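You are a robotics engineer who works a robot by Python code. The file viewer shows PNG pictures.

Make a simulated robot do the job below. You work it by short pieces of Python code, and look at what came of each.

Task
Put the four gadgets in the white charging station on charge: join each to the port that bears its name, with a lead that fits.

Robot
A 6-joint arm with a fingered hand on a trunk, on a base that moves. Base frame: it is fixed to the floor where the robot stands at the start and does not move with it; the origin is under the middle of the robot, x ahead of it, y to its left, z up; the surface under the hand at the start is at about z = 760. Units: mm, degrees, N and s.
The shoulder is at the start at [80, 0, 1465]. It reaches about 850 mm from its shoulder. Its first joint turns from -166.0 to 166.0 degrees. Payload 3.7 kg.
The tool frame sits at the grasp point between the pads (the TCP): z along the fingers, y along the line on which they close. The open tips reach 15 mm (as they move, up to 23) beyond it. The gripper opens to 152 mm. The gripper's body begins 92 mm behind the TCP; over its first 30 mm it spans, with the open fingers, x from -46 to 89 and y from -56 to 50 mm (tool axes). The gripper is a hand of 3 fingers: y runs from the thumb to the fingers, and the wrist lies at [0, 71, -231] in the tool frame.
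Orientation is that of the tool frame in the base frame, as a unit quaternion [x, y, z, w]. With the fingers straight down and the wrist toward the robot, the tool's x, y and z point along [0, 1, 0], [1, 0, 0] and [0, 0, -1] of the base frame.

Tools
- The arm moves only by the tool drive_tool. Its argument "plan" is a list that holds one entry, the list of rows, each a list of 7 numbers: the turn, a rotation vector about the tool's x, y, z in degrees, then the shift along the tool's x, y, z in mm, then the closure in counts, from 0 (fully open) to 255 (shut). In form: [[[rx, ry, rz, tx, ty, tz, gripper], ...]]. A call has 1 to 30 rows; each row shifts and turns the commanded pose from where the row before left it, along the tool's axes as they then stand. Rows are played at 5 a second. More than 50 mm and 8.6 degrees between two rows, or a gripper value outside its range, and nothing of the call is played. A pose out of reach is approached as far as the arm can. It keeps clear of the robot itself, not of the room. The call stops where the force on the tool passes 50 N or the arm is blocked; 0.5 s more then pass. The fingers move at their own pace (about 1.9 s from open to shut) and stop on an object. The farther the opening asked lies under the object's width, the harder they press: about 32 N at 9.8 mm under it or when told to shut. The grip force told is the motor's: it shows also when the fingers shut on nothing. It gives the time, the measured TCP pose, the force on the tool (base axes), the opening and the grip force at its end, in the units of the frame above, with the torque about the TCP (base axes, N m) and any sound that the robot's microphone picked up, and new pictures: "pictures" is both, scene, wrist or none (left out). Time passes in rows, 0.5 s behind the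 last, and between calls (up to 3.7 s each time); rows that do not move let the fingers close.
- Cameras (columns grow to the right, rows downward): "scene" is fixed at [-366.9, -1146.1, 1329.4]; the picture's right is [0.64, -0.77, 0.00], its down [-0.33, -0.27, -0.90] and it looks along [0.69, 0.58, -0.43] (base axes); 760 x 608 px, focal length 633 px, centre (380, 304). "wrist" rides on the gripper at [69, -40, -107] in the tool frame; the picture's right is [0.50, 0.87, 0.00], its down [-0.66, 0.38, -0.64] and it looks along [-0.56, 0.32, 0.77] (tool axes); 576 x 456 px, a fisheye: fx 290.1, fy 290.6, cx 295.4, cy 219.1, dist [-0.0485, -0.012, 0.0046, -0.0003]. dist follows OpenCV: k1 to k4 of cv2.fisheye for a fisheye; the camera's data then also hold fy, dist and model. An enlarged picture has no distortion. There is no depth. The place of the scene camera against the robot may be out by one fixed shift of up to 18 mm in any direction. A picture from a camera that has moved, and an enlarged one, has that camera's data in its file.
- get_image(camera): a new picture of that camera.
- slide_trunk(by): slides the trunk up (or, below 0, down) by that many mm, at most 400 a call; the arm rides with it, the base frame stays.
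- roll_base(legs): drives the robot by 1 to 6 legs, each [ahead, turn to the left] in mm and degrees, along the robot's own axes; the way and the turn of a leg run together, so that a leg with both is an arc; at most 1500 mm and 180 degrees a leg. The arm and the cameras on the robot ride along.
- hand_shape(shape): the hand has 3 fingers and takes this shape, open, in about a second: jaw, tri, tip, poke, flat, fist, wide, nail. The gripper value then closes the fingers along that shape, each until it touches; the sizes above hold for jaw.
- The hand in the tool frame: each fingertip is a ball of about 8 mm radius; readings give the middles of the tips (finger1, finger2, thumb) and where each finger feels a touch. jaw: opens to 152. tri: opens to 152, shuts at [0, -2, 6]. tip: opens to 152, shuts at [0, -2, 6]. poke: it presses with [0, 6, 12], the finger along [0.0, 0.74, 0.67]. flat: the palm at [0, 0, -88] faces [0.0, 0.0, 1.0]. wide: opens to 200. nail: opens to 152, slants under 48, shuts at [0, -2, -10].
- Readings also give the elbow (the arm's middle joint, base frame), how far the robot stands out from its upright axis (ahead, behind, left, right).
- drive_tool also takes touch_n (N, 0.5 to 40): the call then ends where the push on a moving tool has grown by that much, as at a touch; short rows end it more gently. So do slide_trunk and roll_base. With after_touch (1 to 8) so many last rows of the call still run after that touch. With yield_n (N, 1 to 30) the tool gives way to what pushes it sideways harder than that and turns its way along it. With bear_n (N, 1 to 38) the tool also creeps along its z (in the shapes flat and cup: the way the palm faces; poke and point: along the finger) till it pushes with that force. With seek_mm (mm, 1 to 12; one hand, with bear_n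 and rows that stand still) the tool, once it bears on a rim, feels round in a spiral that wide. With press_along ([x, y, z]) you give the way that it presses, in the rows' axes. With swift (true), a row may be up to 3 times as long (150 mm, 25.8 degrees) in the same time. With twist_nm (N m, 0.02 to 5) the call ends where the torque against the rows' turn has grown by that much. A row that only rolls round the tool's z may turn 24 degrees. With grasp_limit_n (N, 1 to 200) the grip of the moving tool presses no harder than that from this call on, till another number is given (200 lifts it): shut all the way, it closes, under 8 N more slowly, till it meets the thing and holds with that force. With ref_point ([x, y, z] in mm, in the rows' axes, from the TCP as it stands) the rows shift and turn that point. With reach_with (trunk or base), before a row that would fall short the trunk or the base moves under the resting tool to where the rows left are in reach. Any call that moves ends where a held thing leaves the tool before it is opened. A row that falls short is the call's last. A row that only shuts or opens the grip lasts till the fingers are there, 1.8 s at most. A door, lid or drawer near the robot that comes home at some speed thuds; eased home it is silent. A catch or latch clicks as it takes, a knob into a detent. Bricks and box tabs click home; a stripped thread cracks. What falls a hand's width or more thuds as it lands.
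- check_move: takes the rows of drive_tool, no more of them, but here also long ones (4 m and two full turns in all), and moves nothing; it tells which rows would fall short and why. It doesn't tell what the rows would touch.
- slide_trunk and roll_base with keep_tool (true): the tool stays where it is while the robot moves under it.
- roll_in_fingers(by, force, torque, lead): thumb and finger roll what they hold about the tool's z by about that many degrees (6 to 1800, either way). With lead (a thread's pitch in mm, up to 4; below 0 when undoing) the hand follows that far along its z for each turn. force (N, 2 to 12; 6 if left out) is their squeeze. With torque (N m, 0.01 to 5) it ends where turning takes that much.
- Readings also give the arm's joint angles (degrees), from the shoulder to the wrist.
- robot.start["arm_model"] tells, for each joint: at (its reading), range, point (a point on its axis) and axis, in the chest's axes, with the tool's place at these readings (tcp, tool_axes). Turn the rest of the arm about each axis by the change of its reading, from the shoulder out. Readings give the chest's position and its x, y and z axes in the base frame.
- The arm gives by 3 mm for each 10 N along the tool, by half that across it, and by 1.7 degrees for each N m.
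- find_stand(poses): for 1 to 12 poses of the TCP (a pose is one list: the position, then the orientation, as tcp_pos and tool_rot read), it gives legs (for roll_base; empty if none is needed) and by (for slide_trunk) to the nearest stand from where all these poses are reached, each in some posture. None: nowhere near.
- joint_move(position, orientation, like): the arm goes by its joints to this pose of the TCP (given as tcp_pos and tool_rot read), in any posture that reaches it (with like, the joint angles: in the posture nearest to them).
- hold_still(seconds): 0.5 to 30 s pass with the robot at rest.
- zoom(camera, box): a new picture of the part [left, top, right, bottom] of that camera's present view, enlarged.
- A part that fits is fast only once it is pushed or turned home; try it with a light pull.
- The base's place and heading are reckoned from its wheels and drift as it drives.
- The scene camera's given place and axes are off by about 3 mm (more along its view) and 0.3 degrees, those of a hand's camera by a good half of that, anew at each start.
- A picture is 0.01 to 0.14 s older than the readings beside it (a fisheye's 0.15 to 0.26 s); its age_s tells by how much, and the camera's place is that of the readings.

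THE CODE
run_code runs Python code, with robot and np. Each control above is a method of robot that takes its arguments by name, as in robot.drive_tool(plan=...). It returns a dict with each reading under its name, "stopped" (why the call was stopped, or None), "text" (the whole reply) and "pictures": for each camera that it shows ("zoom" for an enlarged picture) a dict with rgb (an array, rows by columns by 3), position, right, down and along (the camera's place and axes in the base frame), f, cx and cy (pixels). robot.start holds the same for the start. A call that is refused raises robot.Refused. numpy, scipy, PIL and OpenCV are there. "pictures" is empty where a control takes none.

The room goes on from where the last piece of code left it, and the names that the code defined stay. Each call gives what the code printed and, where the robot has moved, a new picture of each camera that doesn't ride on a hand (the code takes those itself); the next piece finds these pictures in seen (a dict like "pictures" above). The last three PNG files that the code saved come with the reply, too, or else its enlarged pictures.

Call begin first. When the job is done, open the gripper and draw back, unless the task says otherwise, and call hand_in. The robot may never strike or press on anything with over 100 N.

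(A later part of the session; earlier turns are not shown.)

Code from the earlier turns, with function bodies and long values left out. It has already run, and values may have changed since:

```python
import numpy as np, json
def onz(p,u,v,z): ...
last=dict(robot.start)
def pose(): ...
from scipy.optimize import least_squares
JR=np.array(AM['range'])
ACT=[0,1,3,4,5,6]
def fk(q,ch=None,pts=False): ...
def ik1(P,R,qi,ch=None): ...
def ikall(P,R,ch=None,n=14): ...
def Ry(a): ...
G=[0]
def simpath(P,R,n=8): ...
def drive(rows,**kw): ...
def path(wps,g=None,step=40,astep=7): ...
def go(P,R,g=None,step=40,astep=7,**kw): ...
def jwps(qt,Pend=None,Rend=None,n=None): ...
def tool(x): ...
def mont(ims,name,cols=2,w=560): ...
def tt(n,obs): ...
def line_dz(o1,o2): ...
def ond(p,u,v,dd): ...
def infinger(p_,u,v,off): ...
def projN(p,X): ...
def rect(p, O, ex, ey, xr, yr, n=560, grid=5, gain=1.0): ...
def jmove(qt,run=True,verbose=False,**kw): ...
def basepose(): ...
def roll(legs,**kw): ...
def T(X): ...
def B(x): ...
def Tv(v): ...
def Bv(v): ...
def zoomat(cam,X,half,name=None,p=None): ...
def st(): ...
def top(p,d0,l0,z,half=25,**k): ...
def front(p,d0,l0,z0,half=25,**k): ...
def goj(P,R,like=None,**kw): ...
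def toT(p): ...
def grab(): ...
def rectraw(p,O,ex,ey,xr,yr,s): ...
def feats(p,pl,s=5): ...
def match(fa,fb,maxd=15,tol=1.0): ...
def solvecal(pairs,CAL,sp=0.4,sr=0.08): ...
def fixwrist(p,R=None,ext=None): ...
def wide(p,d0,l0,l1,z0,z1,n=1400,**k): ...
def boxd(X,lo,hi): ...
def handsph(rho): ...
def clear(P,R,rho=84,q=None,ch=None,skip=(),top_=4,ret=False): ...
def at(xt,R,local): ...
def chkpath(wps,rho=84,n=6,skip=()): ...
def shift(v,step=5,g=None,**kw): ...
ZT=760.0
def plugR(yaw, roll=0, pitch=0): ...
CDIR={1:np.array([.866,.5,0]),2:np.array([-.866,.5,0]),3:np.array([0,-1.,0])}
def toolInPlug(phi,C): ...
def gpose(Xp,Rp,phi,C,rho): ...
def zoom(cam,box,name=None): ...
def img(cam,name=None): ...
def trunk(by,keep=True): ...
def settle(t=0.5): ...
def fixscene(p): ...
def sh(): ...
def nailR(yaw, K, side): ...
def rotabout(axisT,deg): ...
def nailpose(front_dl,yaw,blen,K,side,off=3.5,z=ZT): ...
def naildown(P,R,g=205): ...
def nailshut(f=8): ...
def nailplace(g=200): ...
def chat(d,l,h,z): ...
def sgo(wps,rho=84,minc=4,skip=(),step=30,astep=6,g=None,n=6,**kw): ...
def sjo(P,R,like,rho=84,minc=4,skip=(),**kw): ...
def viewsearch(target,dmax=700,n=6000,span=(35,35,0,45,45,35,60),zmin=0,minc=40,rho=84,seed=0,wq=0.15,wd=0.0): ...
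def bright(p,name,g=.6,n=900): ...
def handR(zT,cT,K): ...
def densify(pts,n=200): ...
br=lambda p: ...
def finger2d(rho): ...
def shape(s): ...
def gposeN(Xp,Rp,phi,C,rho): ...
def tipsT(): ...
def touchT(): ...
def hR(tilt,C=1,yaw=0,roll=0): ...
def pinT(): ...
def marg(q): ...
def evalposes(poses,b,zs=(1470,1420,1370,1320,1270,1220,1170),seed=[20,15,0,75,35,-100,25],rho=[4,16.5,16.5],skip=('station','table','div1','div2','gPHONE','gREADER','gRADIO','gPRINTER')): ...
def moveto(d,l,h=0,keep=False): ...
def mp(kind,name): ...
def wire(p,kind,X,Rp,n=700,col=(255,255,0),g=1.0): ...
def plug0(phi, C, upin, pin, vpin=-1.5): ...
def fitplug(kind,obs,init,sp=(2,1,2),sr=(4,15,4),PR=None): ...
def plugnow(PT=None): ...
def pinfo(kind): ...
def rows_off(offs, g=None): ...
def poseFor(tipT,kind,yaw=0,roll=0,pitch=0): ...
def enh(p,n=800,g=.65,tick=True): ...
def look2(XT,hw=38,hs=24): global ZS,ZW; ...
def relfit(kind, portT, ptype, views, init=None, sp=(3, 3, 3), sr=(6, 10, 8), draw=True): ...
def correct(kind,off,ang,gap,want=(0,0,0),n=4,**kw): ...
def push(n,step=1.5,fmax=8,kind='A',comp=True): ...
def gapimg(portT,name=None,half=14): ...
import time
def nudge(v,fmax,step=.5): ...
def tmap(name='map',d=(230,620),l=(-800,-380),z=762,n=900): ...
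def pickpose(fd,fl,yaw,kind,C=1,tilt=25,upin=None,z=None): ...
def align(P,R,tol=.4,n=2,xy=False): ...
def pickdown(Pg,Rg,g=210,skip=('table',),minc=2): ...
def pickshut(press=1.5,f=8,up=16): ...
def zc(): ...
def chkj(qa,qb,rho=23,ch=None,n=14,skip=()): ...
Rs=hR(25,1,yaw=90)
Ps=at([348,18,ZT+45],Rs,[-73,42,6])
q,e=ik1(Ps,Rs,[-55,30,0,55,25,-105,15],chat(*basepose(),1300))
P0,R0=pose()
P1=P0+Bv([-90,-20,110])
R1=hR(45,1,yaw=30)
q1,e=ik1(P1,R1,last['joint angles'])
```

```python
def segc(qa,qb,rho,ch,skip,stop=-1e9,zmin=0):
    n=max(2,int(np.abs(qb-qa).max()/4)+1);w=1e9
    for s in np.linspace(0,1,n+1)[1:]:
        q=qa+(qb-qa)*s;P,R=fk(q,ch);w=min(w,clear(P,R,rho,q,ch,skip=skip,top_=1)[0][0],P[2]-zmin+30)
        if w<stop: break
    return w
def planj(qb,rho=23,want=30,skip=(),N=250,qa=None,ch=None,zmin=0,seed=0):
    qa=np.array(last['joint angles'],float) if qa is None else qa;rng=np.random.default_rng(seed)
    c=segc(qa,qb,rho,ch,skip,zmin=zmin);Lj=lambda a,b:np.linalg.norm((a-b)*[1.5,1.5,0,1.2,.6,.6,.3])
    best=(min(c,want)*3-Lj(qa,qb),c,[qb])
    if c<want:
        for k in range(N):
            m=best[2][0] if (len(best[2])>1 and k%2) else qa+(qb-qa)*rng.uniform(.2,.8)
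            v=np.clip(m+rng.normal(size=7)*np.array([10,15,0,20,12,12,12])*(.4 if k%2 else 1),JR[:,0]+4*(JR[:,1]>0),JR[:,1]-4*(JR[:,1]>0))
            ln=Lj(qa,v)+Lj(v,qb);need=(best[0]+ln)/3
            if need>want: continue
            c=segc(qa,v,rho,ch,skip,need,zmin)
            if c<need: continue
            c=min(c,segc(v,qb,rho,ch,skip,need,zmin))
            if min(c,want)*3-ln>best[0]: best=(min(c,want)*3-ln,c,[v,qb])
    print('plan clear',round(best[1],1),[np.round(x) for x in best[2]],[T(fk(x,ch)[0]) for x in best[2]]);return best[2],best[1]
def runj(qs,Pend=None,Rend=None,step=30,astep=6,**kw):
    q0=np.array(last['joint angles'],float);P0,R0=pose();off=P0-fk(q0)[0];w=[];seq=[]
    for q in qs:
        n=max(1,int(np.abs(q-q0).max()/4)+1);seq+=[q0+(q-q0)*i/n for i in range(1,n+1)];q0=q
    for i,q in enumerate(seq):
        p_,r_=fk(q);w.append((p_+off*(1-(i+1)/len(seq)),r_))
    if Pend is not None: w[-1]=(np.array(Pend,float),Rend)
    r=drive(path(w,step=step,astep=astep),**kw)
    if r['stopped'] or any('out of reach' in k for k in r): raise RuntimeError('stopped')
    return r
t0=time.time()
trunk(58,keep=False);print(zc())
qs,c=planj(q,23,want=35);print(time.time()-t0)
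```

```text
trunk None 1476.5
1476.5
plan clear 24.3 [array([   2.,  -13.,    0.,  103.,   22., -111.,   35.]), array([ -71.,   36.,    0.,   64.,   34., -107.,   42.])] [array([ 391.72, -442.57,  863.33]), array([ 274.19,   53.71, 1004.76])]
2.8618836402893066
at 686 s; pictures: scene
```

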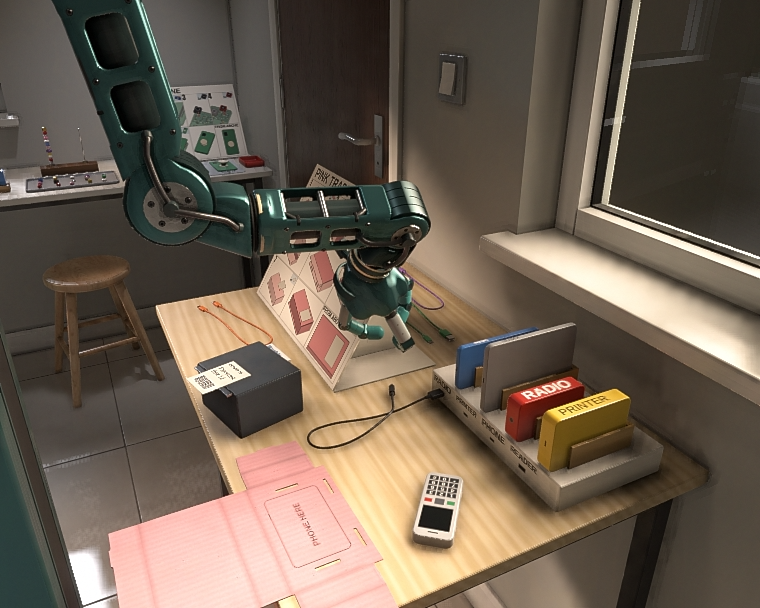

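```python
qs,c=planj(q,23,want=40,N=900,seed=1)
assert c>22
runj(qs);st()
G[0]=0;drive([[0,0,0,0,0,0,0]]*3)
trunk(1300-zc()+25,keep=False);st()
W=img('wrist');z=zoomat('wrist',B([348,15,765]),70,None,W);mont([top(z,348,15,765,40),W],'m',w=700)
```

```text
plan clear 37.3 [array([  5.,  21.,   0., 113.,  17., -96.,  19.]), array([ -71.,   36.,    0.,   64.,   34., -107.,   42.])] [array([ 753.75, -487.65, 1208.32]), array([ 274.19,   53.71, 1004.76])]
T [ 275.79   55.03 1005.3 ] zdir [ 0.    0.42 -0.91] ydir [0.87 0.45 0.21] F [0.27 0.12 0.5 ] w 24.0 gf 0.0 q [-70.9, 35.9, 0.0, 63.9, 33.9, -106.8, 41.7]
trunk None 1327.8
T [276.41  53.88 854.2 ] zdir [ 0.    0.42 -0.91] ydir [0.87 0.45 0.21] F [-0.36  0.06  0.1 ] w 151.4 gf 0.0 q [-70.8, 36.0, 0.0, 63.1, 33.8, -106.2, 41.2]
at 702 s; pictures: scene, m.png
```

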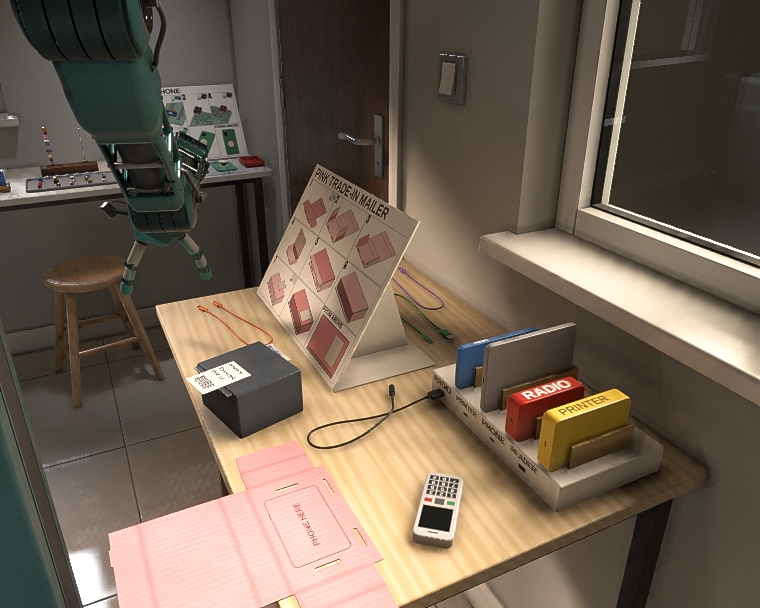

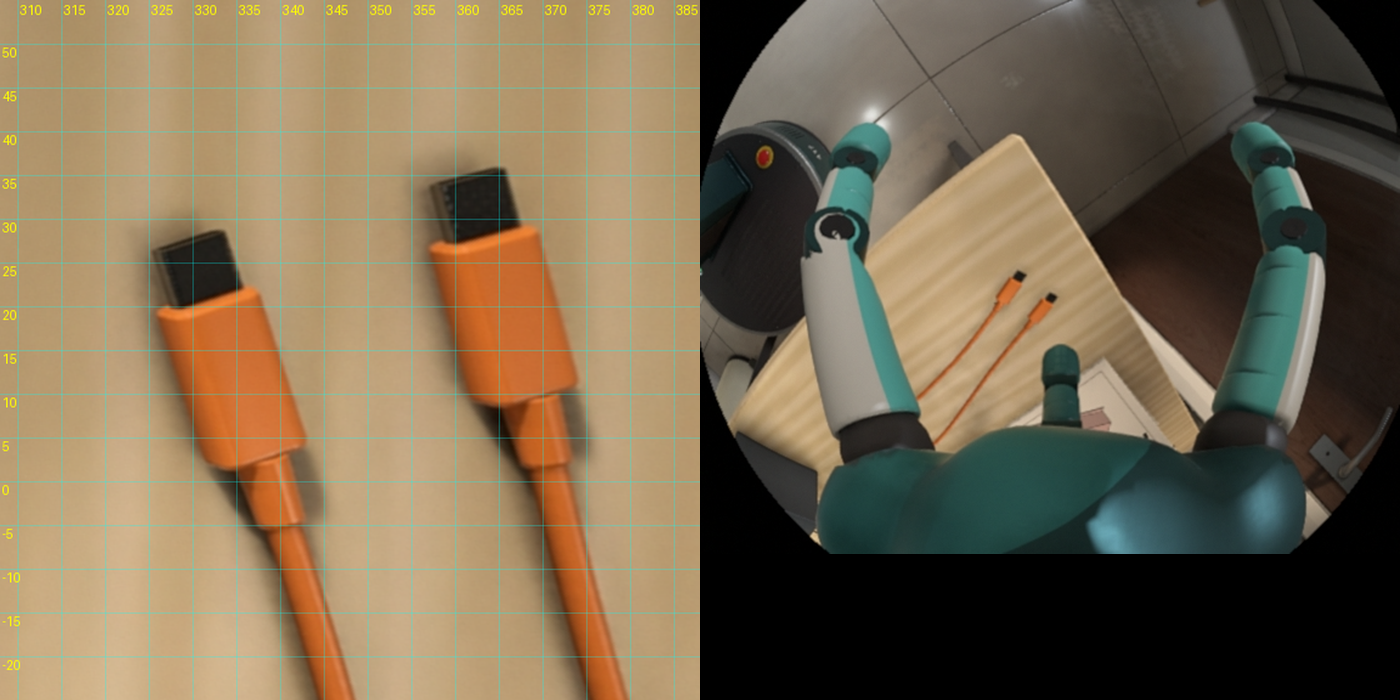

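```python
trunk(1300-zc(),keep=False)
t2=np.array(last['fingertips'][1]);Ps=at([350,16,ZT+24],Rs,t2)
sgo([(Ps,Rs)],rho=84,skip=('table',),step=10);align(Ps,Rs,n=1,xy=True);print(tipsT())
shift([0,0,-20],step=1.5,touch_n=1.5);settle();print(tipsT()[1],touchT())
a=zoomat('wrist',B([360,16,765]),70)
shift([0,0,1.5],step=1);shift([36,0,0],step=4,touch_n=3);shift([-6,0,0]);shift([0,0,30],step=10);settle()
W=img('wrist');z=zoomat('wrist',B([360,15,765]),90,None,W);mont([top(a,360,15,765,50),top(z,360,15,765,50)],'m',w=700)
```

```text
trunk None 1297.8
worst ((90.0, 'foot', 'f2.0.0.0'), array([276.89,  51.75, 807.73])) ikerr 0.0 q [ -70.44   35.16    0.     60.9    33.55 -103.75   39.2 ]
[[277.42 131.09 836.53]
 [350.28  16.   782.87]
 [204.09  16.7  783.29]]
STOP: stopped in row 12: the force on the tool changed by as much as was asked; the commanded pose now lies on the row's line, as far along as the tool got []
[349.47  17.31 768.95] [None, array([353.  ,  12.24, 760.08]), None]
at 714 s; pictures: scene, m.png
```

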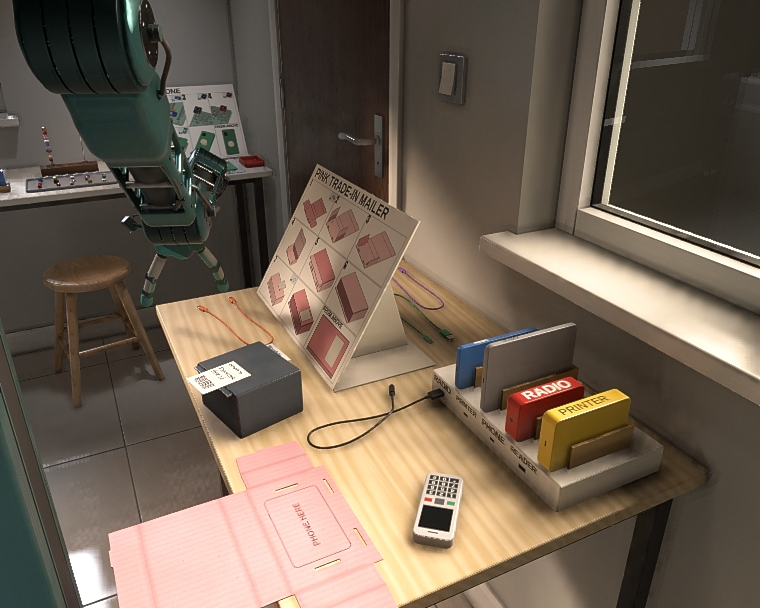

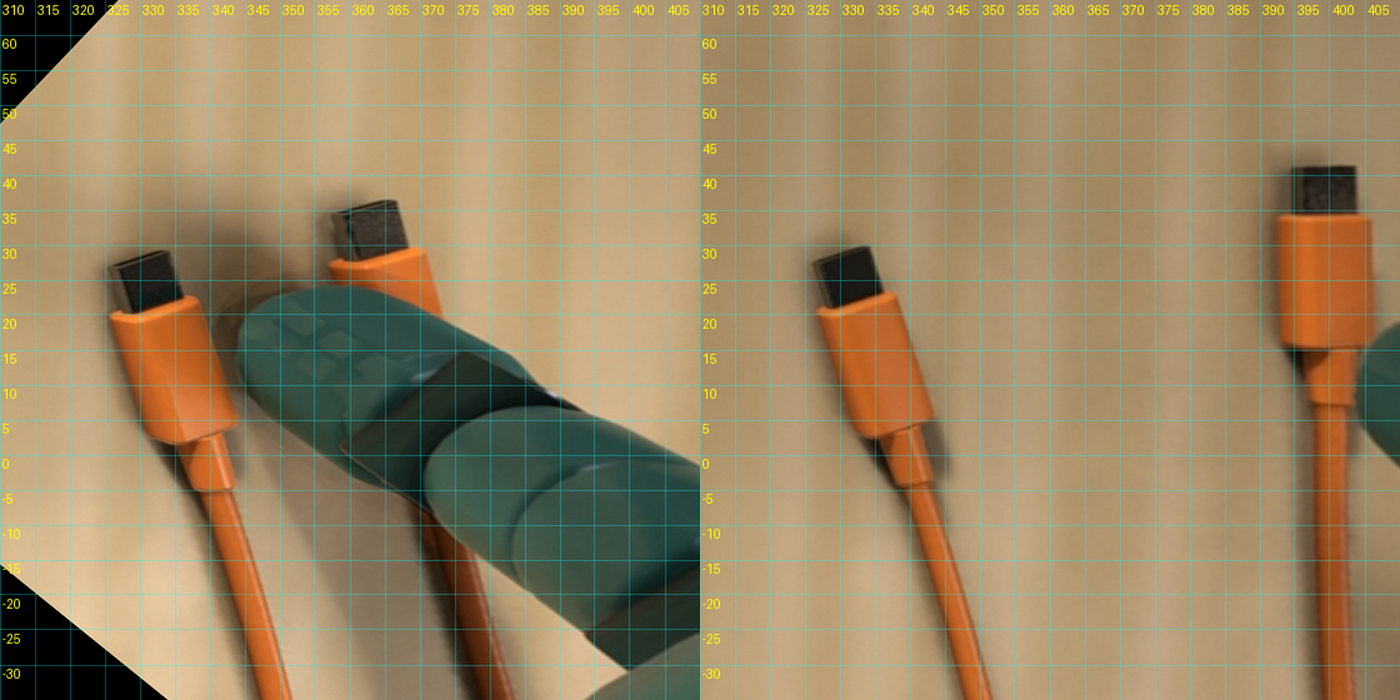

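```python
Pg,Rg=pickpose(332.7,21.6,106,'C',tilt=20,upin=-13)
shift([0,0,10]);G[0]=212;drive([[0,0,0,0,0,0,212]]*8,grasp_limit_n=5)
sgo([(Pg+[0,0,30],Rg)],rho=23,step=15,skip=('table',))
a=pickdown(Pg,Rg,g=212);print(touchT());mont([enh(a),top(a,335,12,765,30)],'m',w=700)
```

```text
worst ((61.7, 'sign', 'f2.1.1.0'), array([334.09,  16.76, 790.5 ])) ikerr 0.0 q [ -63.5    43.34    0.     42.41   24.29 -109.84   15.25]
worst ((52.9, 'foot', 'f2.1.1.0'), array([334.09,  16.76, 772.5 ])) ikerr 0.0 q [ -63.5    45.21    0.     34.56   23.55 -104.37   12.71]
STOP: stopped in row 9: the force on the tool changed by as much as was asked; the commanded pose now lies on the row's line, as far along as the tool got []
T [334.29  17.81 763.3 ] F [0.12 0.04 0.34] w 26.0 gf 0.1 tips [[18.4, 11.7, -9.6], [-18.3, 11.8, -10.0], [0.5, -20.4, -10.5]] touch [None, None, [-4.7, -24.9, -2.3]]
err [0.2  1.05 2.8 ]
[None, None, array([320.29,  -3.14, 759.72])]
at 726 s; pictures: scene, m.png
```

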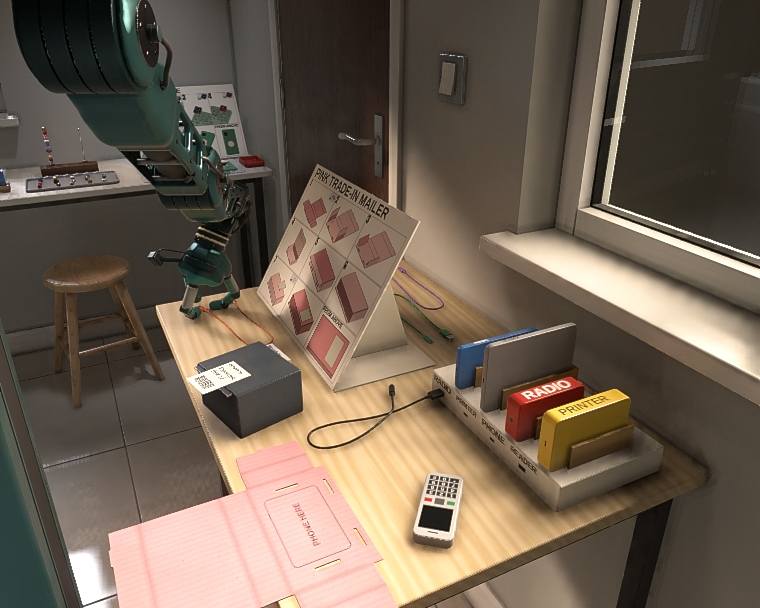

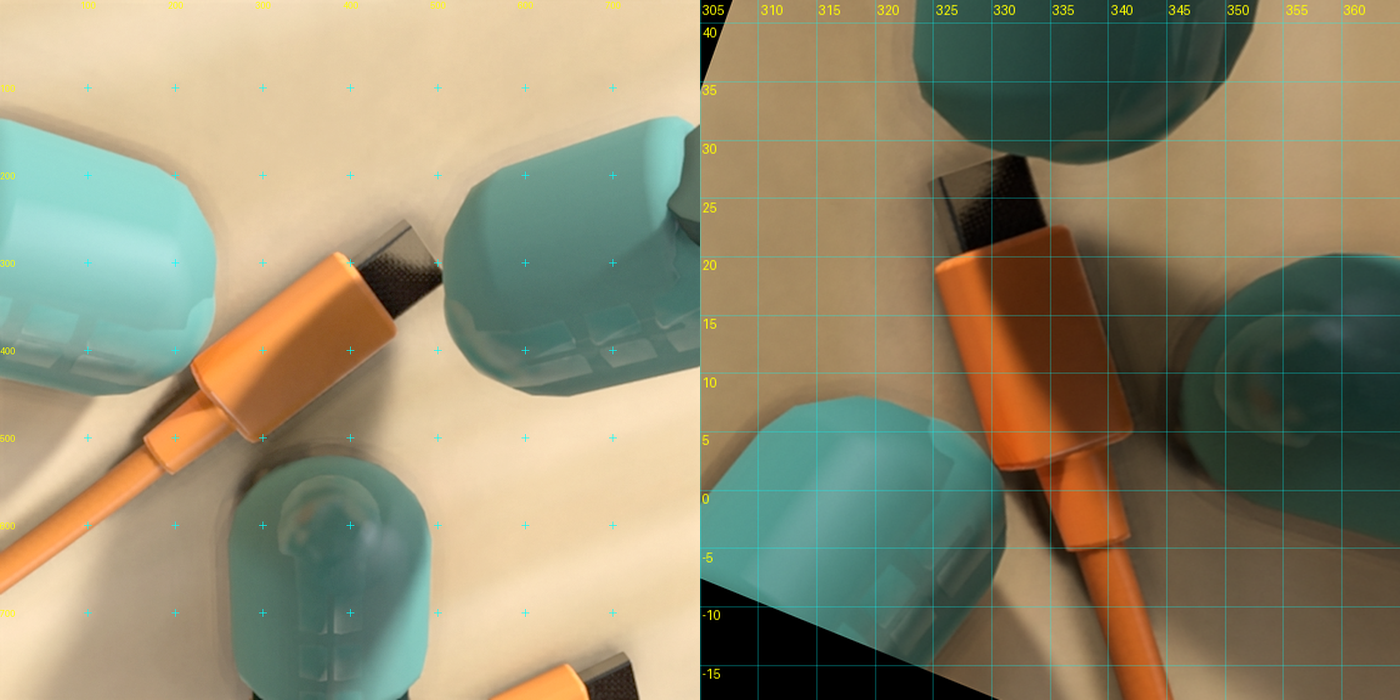

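```python
def pickshut2(g1=226,press=1.5,f=8,up=16):
    G[0]=g1;drive([[0,0,0,0,0,0,g1]]*3,grasp_limit_n=5)
    shift([0,0,-5],step=.8,touch_n=2);settle();sh()
    return pickshut(press,f,up)
b,c=pickshut2()
mont([enh(b),enh(c)],'m',w=700);print(touchT())
```

```text
STOP: stopped in row 3: the force on the tool changed by as much as was asked; the commanded pose now lies on the row's line, as far along as the tool got []
T [334.25  16.91 762.5 ] F [0.13 0.31 0.57] w 17.6 gf 0.1 tips [[15.8, 7.5, -9.9], [-14.7, 8.0, -10.7], [-0.2, -17.0, -10.3]] touch [None, [-20.2, 5.5, -1.9], None]
T [335.26  17.58 762.  ] F [ 0.33 -0.31  0.65] w 9.5 gf 4.6 tips [[9.9, 5.7, -10.2], [-10.6, 6.1, -10.1], [0.4, -13.1, -9.7]] touch [[4.6, 4.2, -2.9], [-10.7, 1.7, -4.9], [-3.7, -7.7, -6.0]]
T [334.75  17.25 778.3 ] F [ 0.14  0.06 -0.39] w 8.8 gf 8.1 tips [[9.9, 5.7, -10.2], [-10.6, 6.1, -10.1], [0.4, -13.1, -9.7]] touch [[4.0, 3.8, -2.6], [-8.2, 0.1, -5.3], [-4.6, -7.4, -4.8]]
[array([334.85,  21.58, 782.59]), array([341.09,  10.27, 780.85]), array([333.23,   7.59, 780.15])]
at 733 s; pictures: scene, m.png
```

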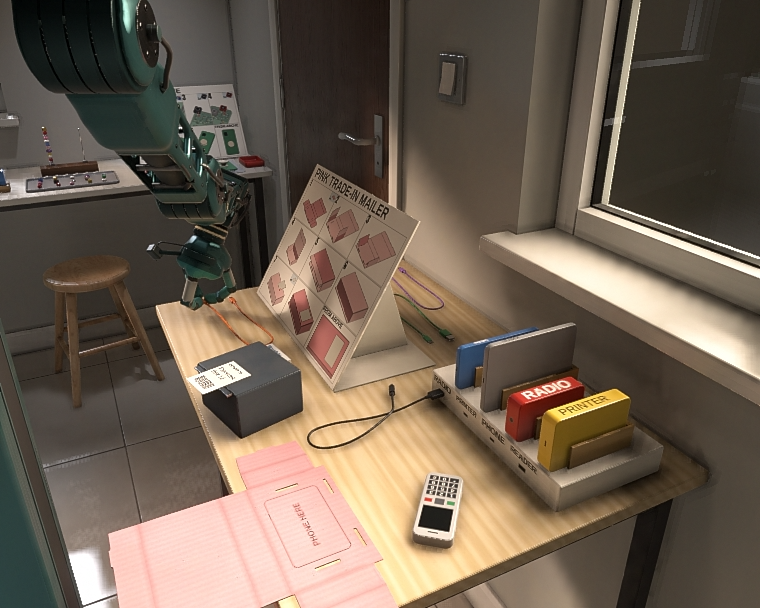

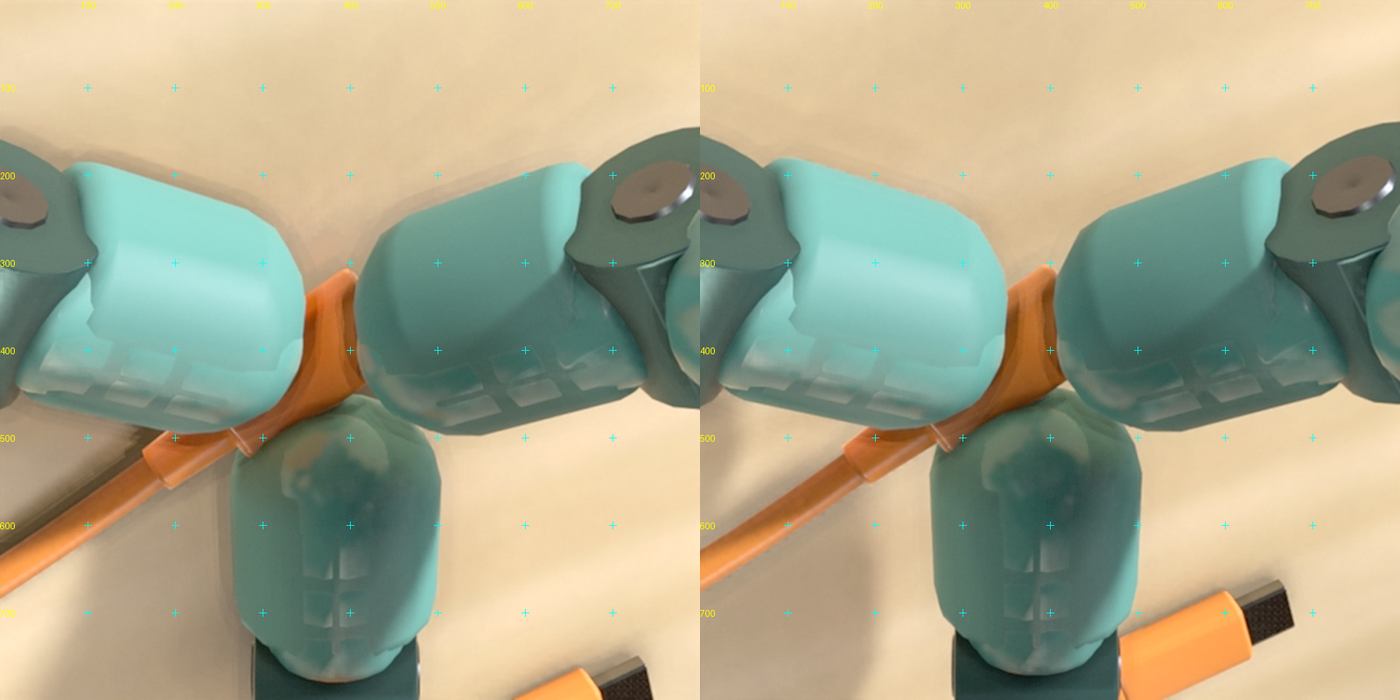

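```python
G[0]=247;drive([[0,0,0,0,0,0,247]]*3,grasp_limit_n=12);settle();sh()
b=zoomat('wrist',tool([0,0,-5]),70)
s=zoomat('scene',tool([0,0,-5]),14)
mont([enh(b),enh(s)],'m',w=700)
```

```text
T [334.75  17.25 778.3 ] F [ 0.04 -0.54  0.16] w 8.8 gf 12.2 tips [[9.9, 5.7, -10.2], [-10.6, 6.1, -10.1], [-0.3, -12.9, -11.5]] touch [[4.2, 4.9, -2.8], [-7.8, 1.5, -5.3], [-3.9, -8.2, -5.2]]
at 735 s; pictures: scene, m.png
```

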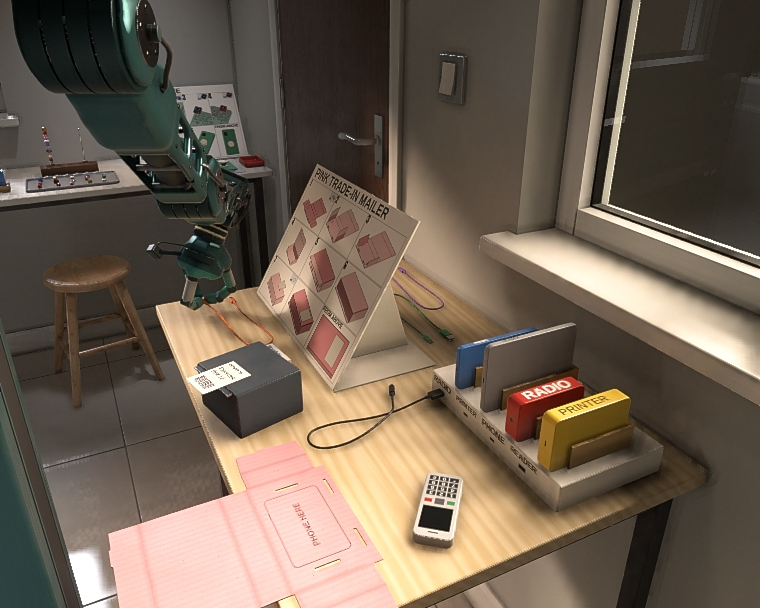

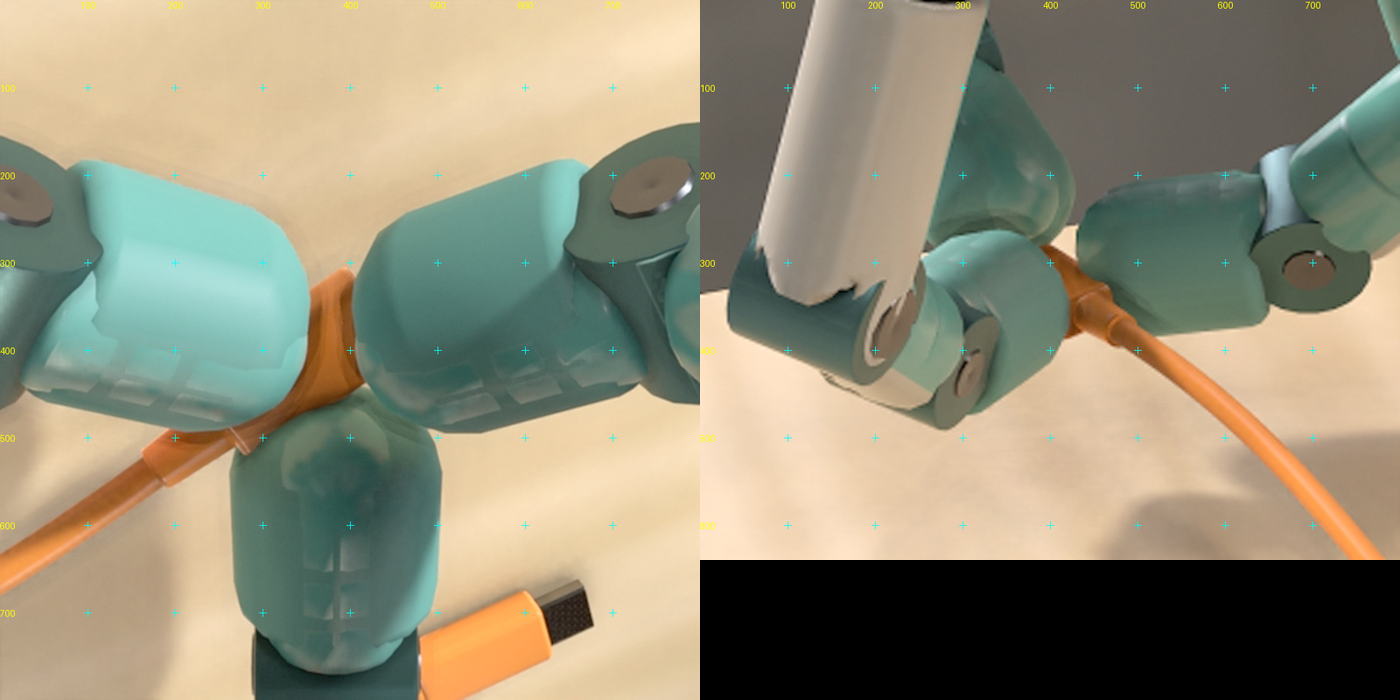

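```python
trunk(last['trunk travel left (down, up)'][1]-3,keep=False);st()
for tl,yw,p in ((55,85,[345,-20,1100]),(70,80,[350,-40,1230]),(70,40,[400,-330,1250]),(70,0,[500,-590,1250])):
    R_=hR(tl,1,yaw=yw);q,e=ik1(B(p),R_,last['joint angles']);print(p,q,round(e,1),clear(B(p),R_,14,q)[:2])
```

```text
trunk None 1475.1
T [334.72  17.56 955.6 ] zdir [-0.09  0.33 -0.94] ydir [0.7  0.69 0.17] F [ 0.27 -0.86 -0.5 ] w 8.7 gf 12.2 q [-63.5, 44.6, 0.0, 37.0, 23.8, -105.9, 13.5]
[345, -20, 1100] [ -52.63   13.62    0.    108.54   47.89 -107.69   32.44] 0.0 [(205.6, 'sign', 'f2.1.1.0'), (212.1, 'gusset3', 'f2.1.1.0')]
[350, -40, 1230] [ -48.4    13.76    0.    129.93   56.54 -108.38   43.47] 0.0 [(253.0, 'label', 'upper'), (255.0, 'disp', 'upper')]
[400, -330, 1250] [  17.25  -16.81    0.    147.     75.32 -115.     22.57] 79.7 [(261.5, 'label', 'upper'), (269.0, 'bar', 'upper')]
[500, -590, 1250] [  52.8    -1.29    0.    147.     72.56 -115.     39.5 ] 36.7 [(245.7, 'label', 'upper'), (246.9, 'bar', 'upper')]
at 738 s; pictures: scene
```

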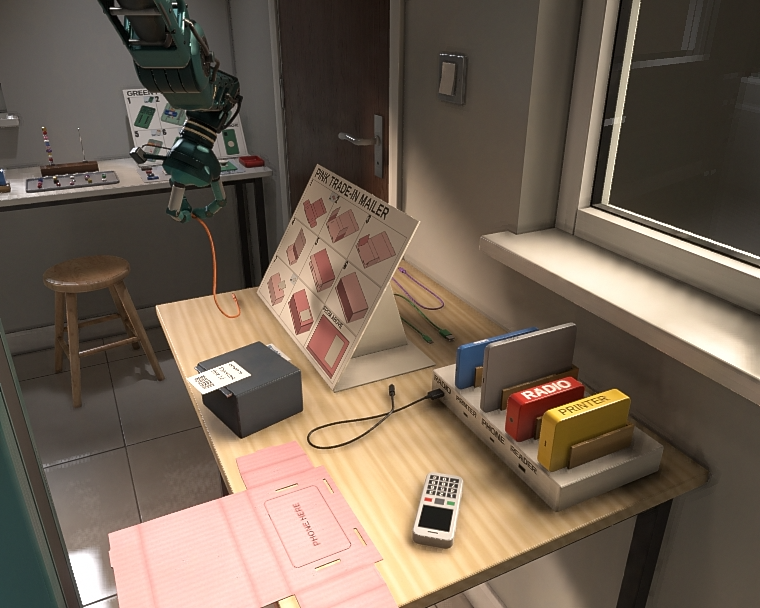

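```python
def ikpos(XT,q0,ch=None,qref=None,wref=0.0,m=10):
    X=B(XT);lo,hi=JR[ACT,0]+m,JR[ACT,1]-m;w=np.array([1,1,1,1,1,1.])*.05
    def f(x):
        q=np.zeros(7);q[ACT]=x;p,r=fk(q,ch);r_=[p-X,(x-q0[ACT])*w]
        if qref is not None: r_.append((x-np.array(qref)[ACT])*wref)
        return np.concatenate(r_)
    s=least_squares(f,np.clip(q0[ACT],lo+.01,hi-.01),bounds=(lo,hi));q=np.zeros(7);q[ACT]=s.x
    return q,np.linalg.norm(s.fun[:3])
def showq(q,rho=14,ch=None):
    P,R=fk(q,ch);print(np.round(q),'T',np.round(T(P)),'z',Tv(R[:,2]),'c1',Tv(R@CDIR[1]),clear(P,R,rho,q,ch)[:1])
q=np.array(last['joint angles']);QS=[]
for p in ([345,-10,1080],[350,-40,1200],[380,-140,1260],[410,-250,1270],[430,-350,1270],[450,-450,1270],[480,-550,1250],[500,-600,1220]):
    q,e=ikpos(p,q);showq(q);QS.append(q)
```

```text
[ -67.   68.    0.   12.   29. -105.   84.] T [ 345.  -10. 1080.] z [ 0.07 -0.35 -0.93] c1 [ 0.62  0.75 -0.23] [(219.0, 'gusset3', 'f1.0.1.0')]
[ -60.   77.    0.   12.   35. -105.  144.] T [ 350.  -40. 1200.] z [-0.38 -0.61 -0.69] c1 [ 0.92 -0.22 -0.32] [(235.9, 'sign', 'cam')]
[ -31.   37.    0.   61.  116. -105.  162.] T [ 380. -140. 1260.] z [-0.99  0.12 -0.04] c1 [ 0.05  0.15 -0.99] [(147.8, 'sign', 'fore')]
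[ -15.   25.    0.   72.  134. -105.  162.] T [ 410. -250. 1270.] z [-0.93  0.33  0.16] c1 [-0.01  0.42 -0.91] [(101.9, 'sign', 'fore')]
[   2.   17.    0.   75.  145. -105.  162.] T [ 430. -350. 1270.] z [-0.79  0.52  0.33] c1 [ 0.04  0.58 -0.81] [(106.0, 'sign', 'fore')]
[  19.   15.    0.   71.  153. -105.  162.] T [ 450. -450. 1270.] z [-0.58  0.66  0.47] c1 [ 0.17  0.67 -0.73] [(150.5, 'gREADER', 'fore')]
[ 36.  14.   0.  61. 154. -99. 162.] T [ 480. -550. 1250.] z [-0.19  0.71  0.67] c1 [ 0.22  0.7  -0.68] [(158.7, 'gREADER', 'fore')]
[ 42.  13.   0.  53. 154. -92. 161.] T [ 500. -600. 1220.] z [0.08 0.62 0.78] c1 [ 0.21  0.76 -0.62] [(162.2, 'gPRINTER', 'fore')]
at 738 s; pictures: none, as the robot has not moved
```

```python
q=np.array([-48.4,13.76,0,129.93,56.54,-108.38,43.47]);QS=[]
for p in ([360,-50,1225],[385,-140,1240],[415,-250,1240],[440,-350,1240],[460,-450,1240],[490,-550,1230],[510,-600,1210]):
    q,e=ikpos(p,q,qref=[0,10,0,135,55,-105,40],wref=np.array([0,.02,.02,.08,.08,.3]),m=4);showq(q);QS.append(q)
```

```text
[ -47.   11.    0.  131.   55. -106.   40.] T [ 360.  -50. 1225.] z [ 0.2   0.93 -0.31] c1 [0.04 0.31 0.95] [(247.9, 'label', 'upper')]
[ -30.    1.    0.  143.   66. -108.   40.] T [ 385. -140. 1240.] z [ 0.32  0.92 -0.24] c1 [0.11 0.21 0.97] [(237.9, 'label', 'upper')]
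[   2.   -9.    0.  143.   90. -110.   39.] T [ 415. -250. 1240.] z [ 0.46  0.88 -0.15] c1 [ 0.35 -0.02  0.94] [(235.3, 'sign', 'f2.1.1.0')]
[  30.  -18.    0.  143.  100. -111.   39.] T [ 440. -350. 1240.] z [ 0.73  0.68 -0.09] c1 [ 0.39 -0.31  0.87] [(231.5, 'sign', 'f2.1.0.7')]
[  53.  -21.    0.  143.  102. -110.   39.] T [ 460. -450. 1240.] z [ 0.93  0.35 -0.07] c1 [ 0.25 -0.5   0.83] [(242.9, 'sign', 'f2.0.1.0')]
[  61.  -14.    0.  143.   90. -107.   39.] T [ 490. -550. 1230.] z [ 0.99  0.04 -0.16] c1 [ 0.16 -0.41  0.9 ] [(246.0, 'label', 'upper')]
[  57.   -9.    0.  143.   74. -105.   40.] T [ 510. -600. 1210.] z [ 0.96 -0.13 -0.26] c1 [ 0.22 -0.27  0.94] [(242.2, 'label', 'upper')]
at 738 s; pictures: none, as the robot has not moved
```

```python
runj([np.array([-52.63,13.62,0,108.54,47.89,-107.69,32.44]),QS[0]],step=20,astep=4);settle(1.5);sh()
z=zoomat('scene',B([360,-50,1000]),150);mont([z,img('wrist')],'m',w=700)
```

```text
T [ 360.91  -50.36 1225.9 ] F [-0.03  0.13  0.06] w 8.3 gf 10.0 tips [[9.9, 5.7, -10.2], [-10.6, 6.1, -10.1], [0.3, -11.6, -10.2]] touch [[4.5, 4.1, -2.5], [-8.4, 1.2, -4.9], [-3.9, -7.7, -5.5]]
at 750 s; pictures: scene, m.png
```

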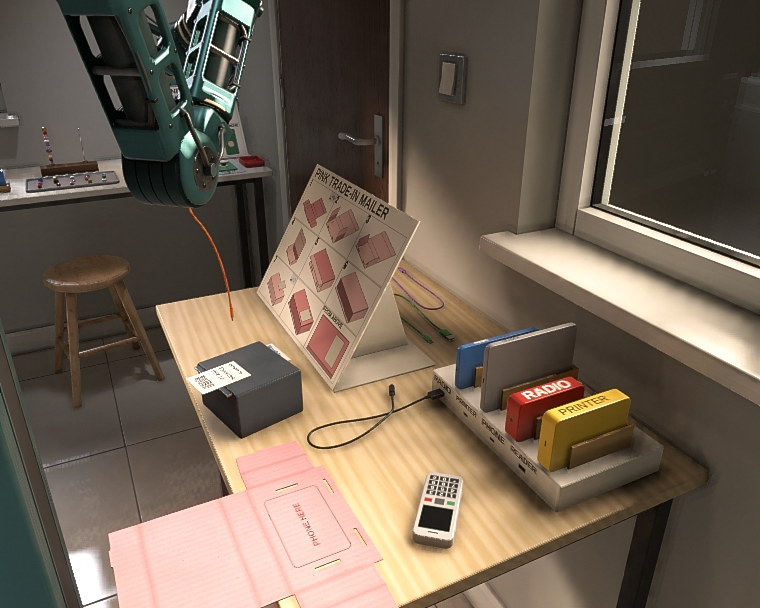

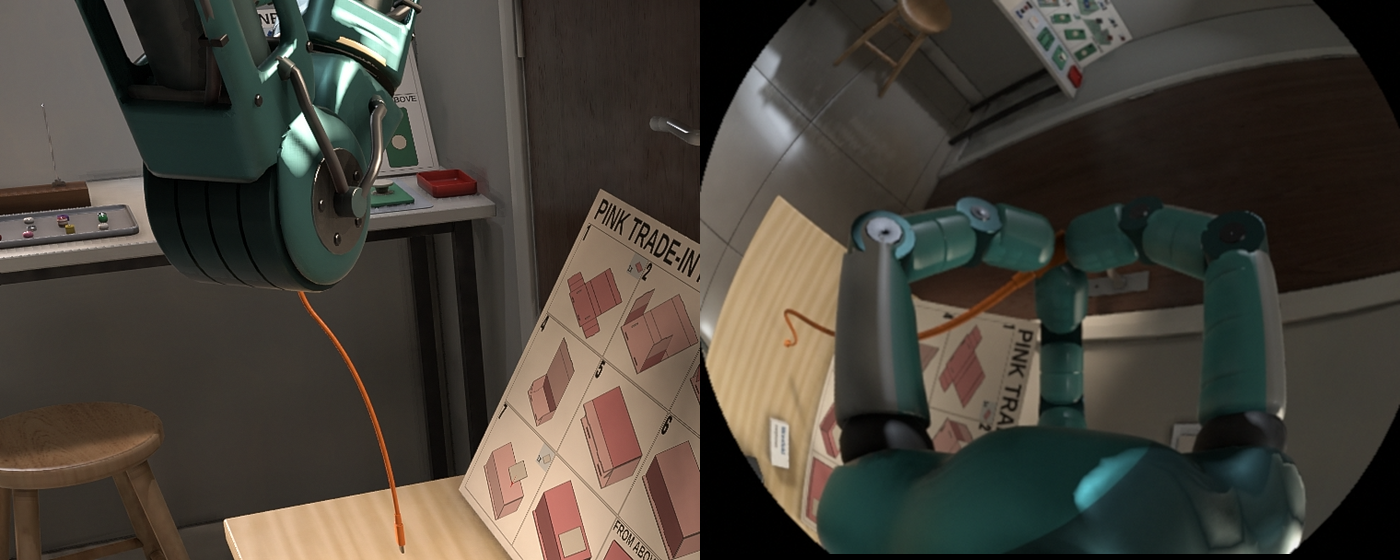

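```python
q=np.array(last['joint angles']);QS=[]
for p in ([360,-50,1300],[385,-140,1310],[410,-250,1310],[430,-350,1310],[455,-450,1310],[480,-540,1290],[490,-600,1250]):
    q,e=ikpos(p,q,qref=[0,10,0,135,55,-105,40],wref=np.array([0,.02,.02,.08,.08,.3]),m=4);showq(q);QS.append(q)
```

```text
[ -46.   15.    0.  138.   56. -105.   40.] T [ 360.  -50. 1300.] z [ 0.23  0.96 -0.13] c1 [-0.08  0.15  0.99] [(254.7, 'label', 'upper')]
[ -24.    8.    0.  143.   80. -107.   39.] T [ 385. -140. 1310.] z [ 0.22  0.97 -0.05] c1 [0.05 0.04 1.  ] [(243.9, 'label', 'upper')]
[   4.   -1.    0.  143.  103. -110.   39.] T [ 410. -250. 1310.] z [0.34 0.94 0.05] c1 [ 0.22 -0.13  0.97] [(240.5, 'label', 'upper')]
[  31.  -10.    0.  143.  114. -111.   39.] T [ 430. -350. 1310.] z [0.61 0.78 0.14] c1 [ 0.24 -0.35  0.9 ] [(245.4, 'label', 'upper')]
[  53.  -12.    0.  143.  116. -110.   39.] T [ 455. -450. 1310.] z [0.87 0.48 0.15] c1 [ 0.1  -0.47  0.88] [(245.3, 'label', 'upper')]
[  64.  -10.    0.  143.  105. -108.   39.] T [ 480. -540. 1290.] z [0.98 0.17 0.04] c1 [ 0.03 -0.41  0.91] [(241.9, 'label', 'upper')]
[  66.   -9.    0.  143.   90. -107.   39.] T [ 490. -600. 1250.] z [ 0.99 -0.06 -0.12] c1 [ 0.09 -0.34  0.94] [(241.5, 'label', 'upper')]
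at 750 s; pictures: none, as the robot has not moved
```

```python
runj(QS,step=15,astep=3);settle(2);sh()
S=img('scene');W=img('wrist');mont([zoomat('scene',B([490,-600,850]),110),W],'m',w=700)
```

```text
T [ 491.37 -600.78 1249.3 ] F [-0.13 -0.13 -0.07] w 8.5 gf 8.4 tips [[9.5, 4.5, -10.9], [-10.5, 7.0, -11.0], [0.3, -12.5, -9.8]] touch [[2.1, 4.3, -3.3], [-7.7, 0.8, -5.4], [-4.9, -7.9, -5.0]]
at 774 s; pictures: scene, m.png
```

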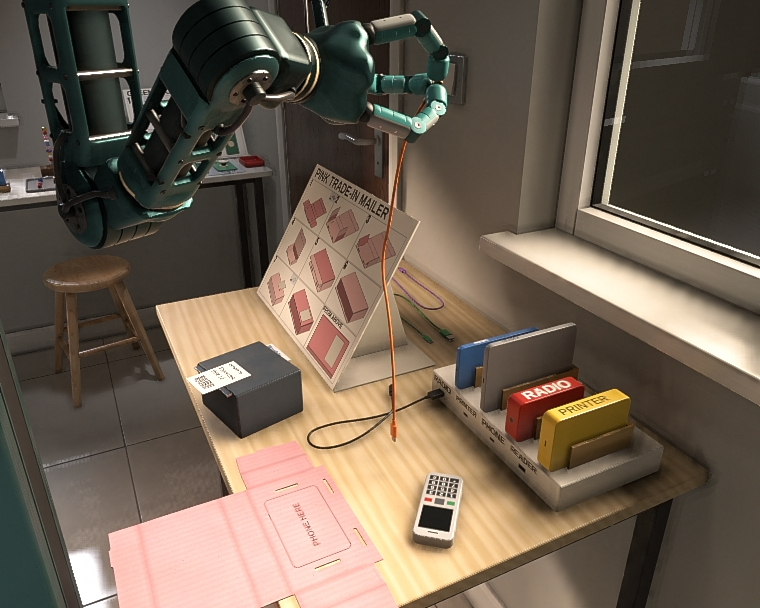

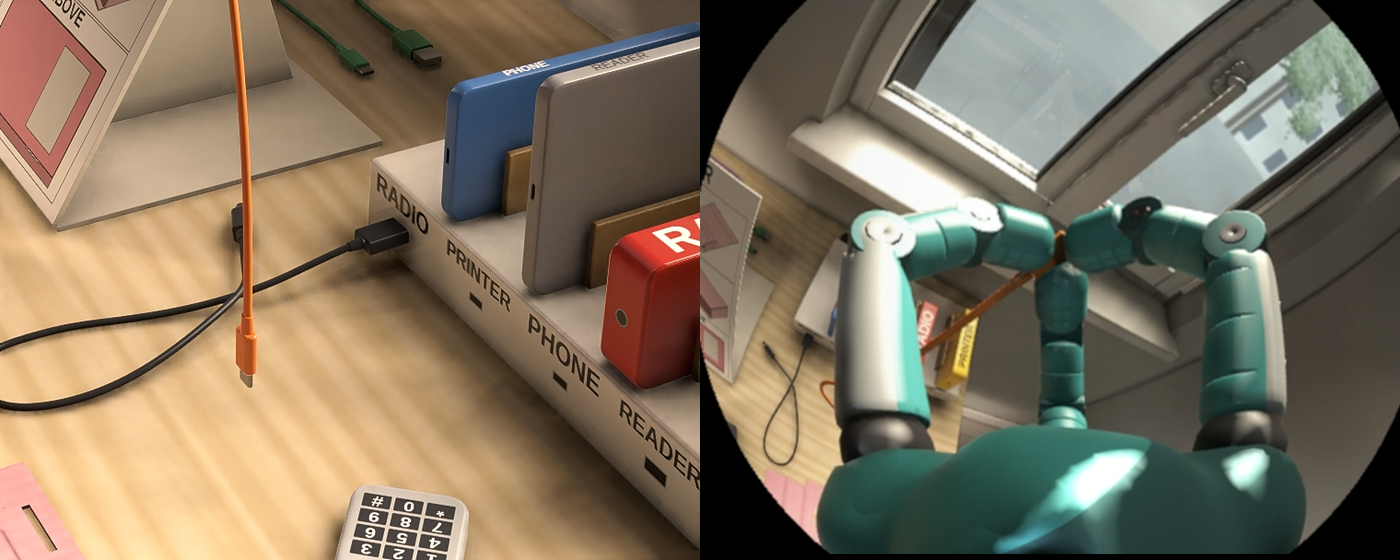

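```python
for z_ in (790,810,830): print(z_,T(onz(S,394,442,z_)))
q=np.array(last['joint angles']);QS=[]
for p in ([545,-585,1225],[535,-580,1195],[490,-570,1160],[440,-560,1100],[410,-555,1020],[430,-550,950],[490,-540,900]):
    q,e=ikpos(p,q,qref=[0,10,0,135,45,-105,30],wref=np.array([0,.02,.0,.08,.08,.3]),m=4);showq(q);QS.append(q)
```

```text
790 [ 456.57 -576.19  790.  ]
810 [ 444.03 -598.82  810.  ]
830 [ 431.5  -621.45  830.  ]
[  47.   -4.    0.  143.   64. -105.   30.] T [ 545. -585. 1225.] z [ 0.98 -0.07 -0.2 ] c1 [0.2  0.01 0.98] [(242.6, 'sign', 'f3.1.1.0')]
[  46.   -7.    0.  143.   60. -106.   30.] T [ 535. -580. 1195.] z [ 0.96 -0.1  -0.28] c1 [0.28 0.   0.96] [(225.9, 'sign', 'f3.1.1.0')]
[  54.  -16.    0.  143.   66. -108.   29.] T [ 490. -570. 1160.] z [ 0.93 -0.1  -0.35] c1 [ 0.33 -0.17  0.93] [(225.5, 'sign', 'f3.0.1.0')]
[  59.  -26.    0.  143.   60. -108.   30.] T [ 440. -560. 1100.] z [ 0.83 -0.18 -0.53] c1 [ 0.46 -0.31  0.83] [(222.7, 'sign', 'f3.0.1.0')]
[  56.  -29.    0.  135.   49. -107.   30.] T [ 410. -555. 1020.] z [ 0.68 -0.18 -0.71] c1 [ 0.62 -0.37  0.69] [(194.3, 'disp', 'f3.0.1.0')]
[  48.  -21.    0.  118.   46. -104.   30.] T [ 430. -550.  950.] z [ 0.61 -0.06 -0.79] c1 [ 0.73 -0.36  0.59] [(135.4, 'disp', 'f3.0.1.0')]
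[  36.   -8.    0.   98.   45. -101.   30.] T [ 490. -540.  900.] z [ 0.55  0.07 -0.83] c1 [ 0.82 -0.25  0.52] [(81.7, 'gREADER', 'f1.0.1.0')]
at 774 s; pictures: none, as the robot has not moved
```

```python
runj(QS[:2],step=10,astep=3);settle(1);a=zoomat('scene',B([490,-600,800]),90)
runj(QS[2:4],step=12,astep=3);settle(.5);b=zoomat('scene',B([490,-600,800]),90);mont([a,b],'m',w=700)
```

```text
at 786 s; pictures: scene, m.png
```

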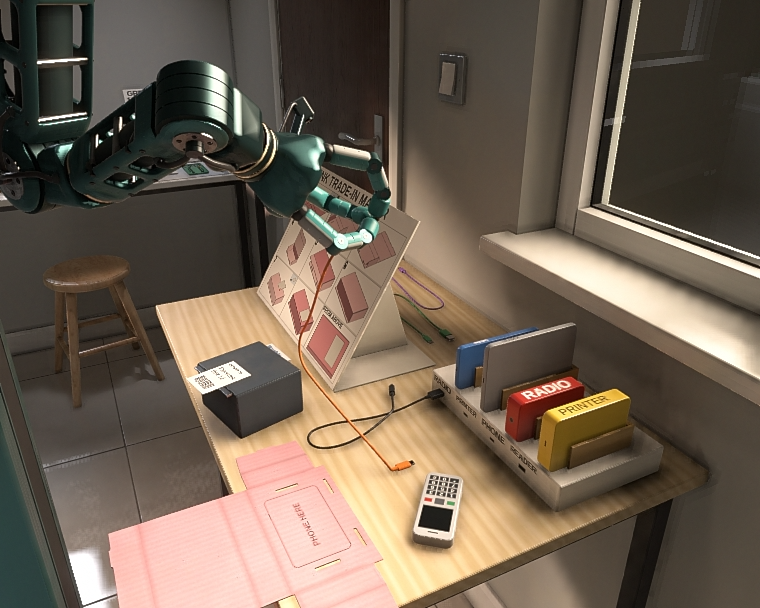

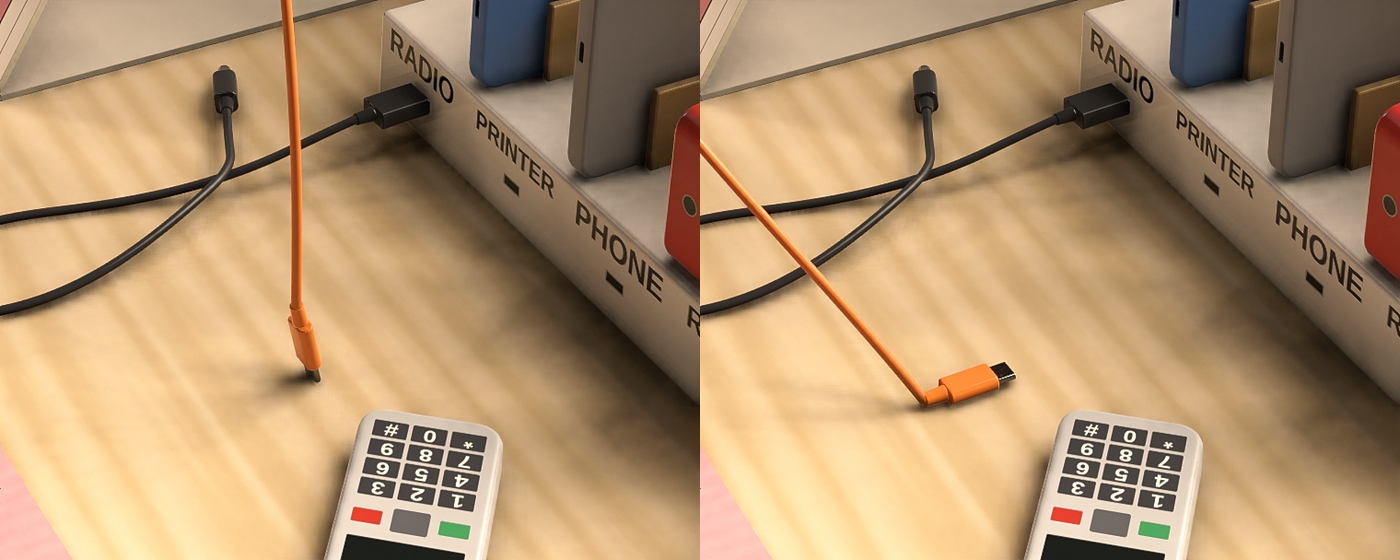

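```python
runj(QS[4:],step=12,astep=3);settle();sh();tmap()
PINC=np.array([-.5*12.4*CDIR[1][0],-.5*12.4*CDIR[1][1],-4.6])
for tl in (-8,-12,-15):
    R_=hR(tl);P_=at([575,-485,812],R_,PINC);s=''
    for zt in (1475,1450,1420,1380,1340):
        ch=chat(*basepose(),zt);q,e=ik1(P_,R_,[15,20,0,40,20,-100,30],ch);s+=' %d:%s'%(zt,'--' if e>1 else '%d'%marg(q))
    print(tl,s,clear(P_,R_,[11,12.5,12.5],skip=('table',)))
```

```text
T [ 488.96 -539.57  901.3 ] F [-0.47 -0.   -0.26] w 8.1 gf 8.3 tips [[9.4, 5.0, -9.6], [-10.2, 5.3, -9.9], [0.3, -12.5, -9.8]] touch [[3.1, 4.3, -3.6], [-7.8, 0.7, -5.4], [-3.7, -8.2, -6.2]]
-8  1475:-- 1450:-- 1420:-- 1380:5 1340:-- [(3.5, 'station', 'f1.0.0.0'), (12.8, 'gPHONE', 'f2.2.0.7'), (13.6, 'div1', 'f1.1.0.7'), (24.6, 'pA', 'f1.0.0.0')]
-12  1475:-- 1450:-- 1420:-- 1380:10 1340:-- [(2.2, 'station', 'f1.0.0.0'), (8.1, 'gPHONE', 'f2.2.0.7'), (13.3, 'div1', 'f1.1.0.7'), (23.3, 'pA', 'f1.0.0.0')]
-15  1475:-- 1450:-- 1420:-- 1380:-- 1340:-- [(1.3, 'station', 'f1.0.0.0'), (4.6, 'gPHONE', 'f2.2.0.7'), (13.3, 'div1', 'f1.1.0.7'), (22.4, 'pA', 'f1.0.0.0')]
at 793 s; pictures: scene, map.png
```

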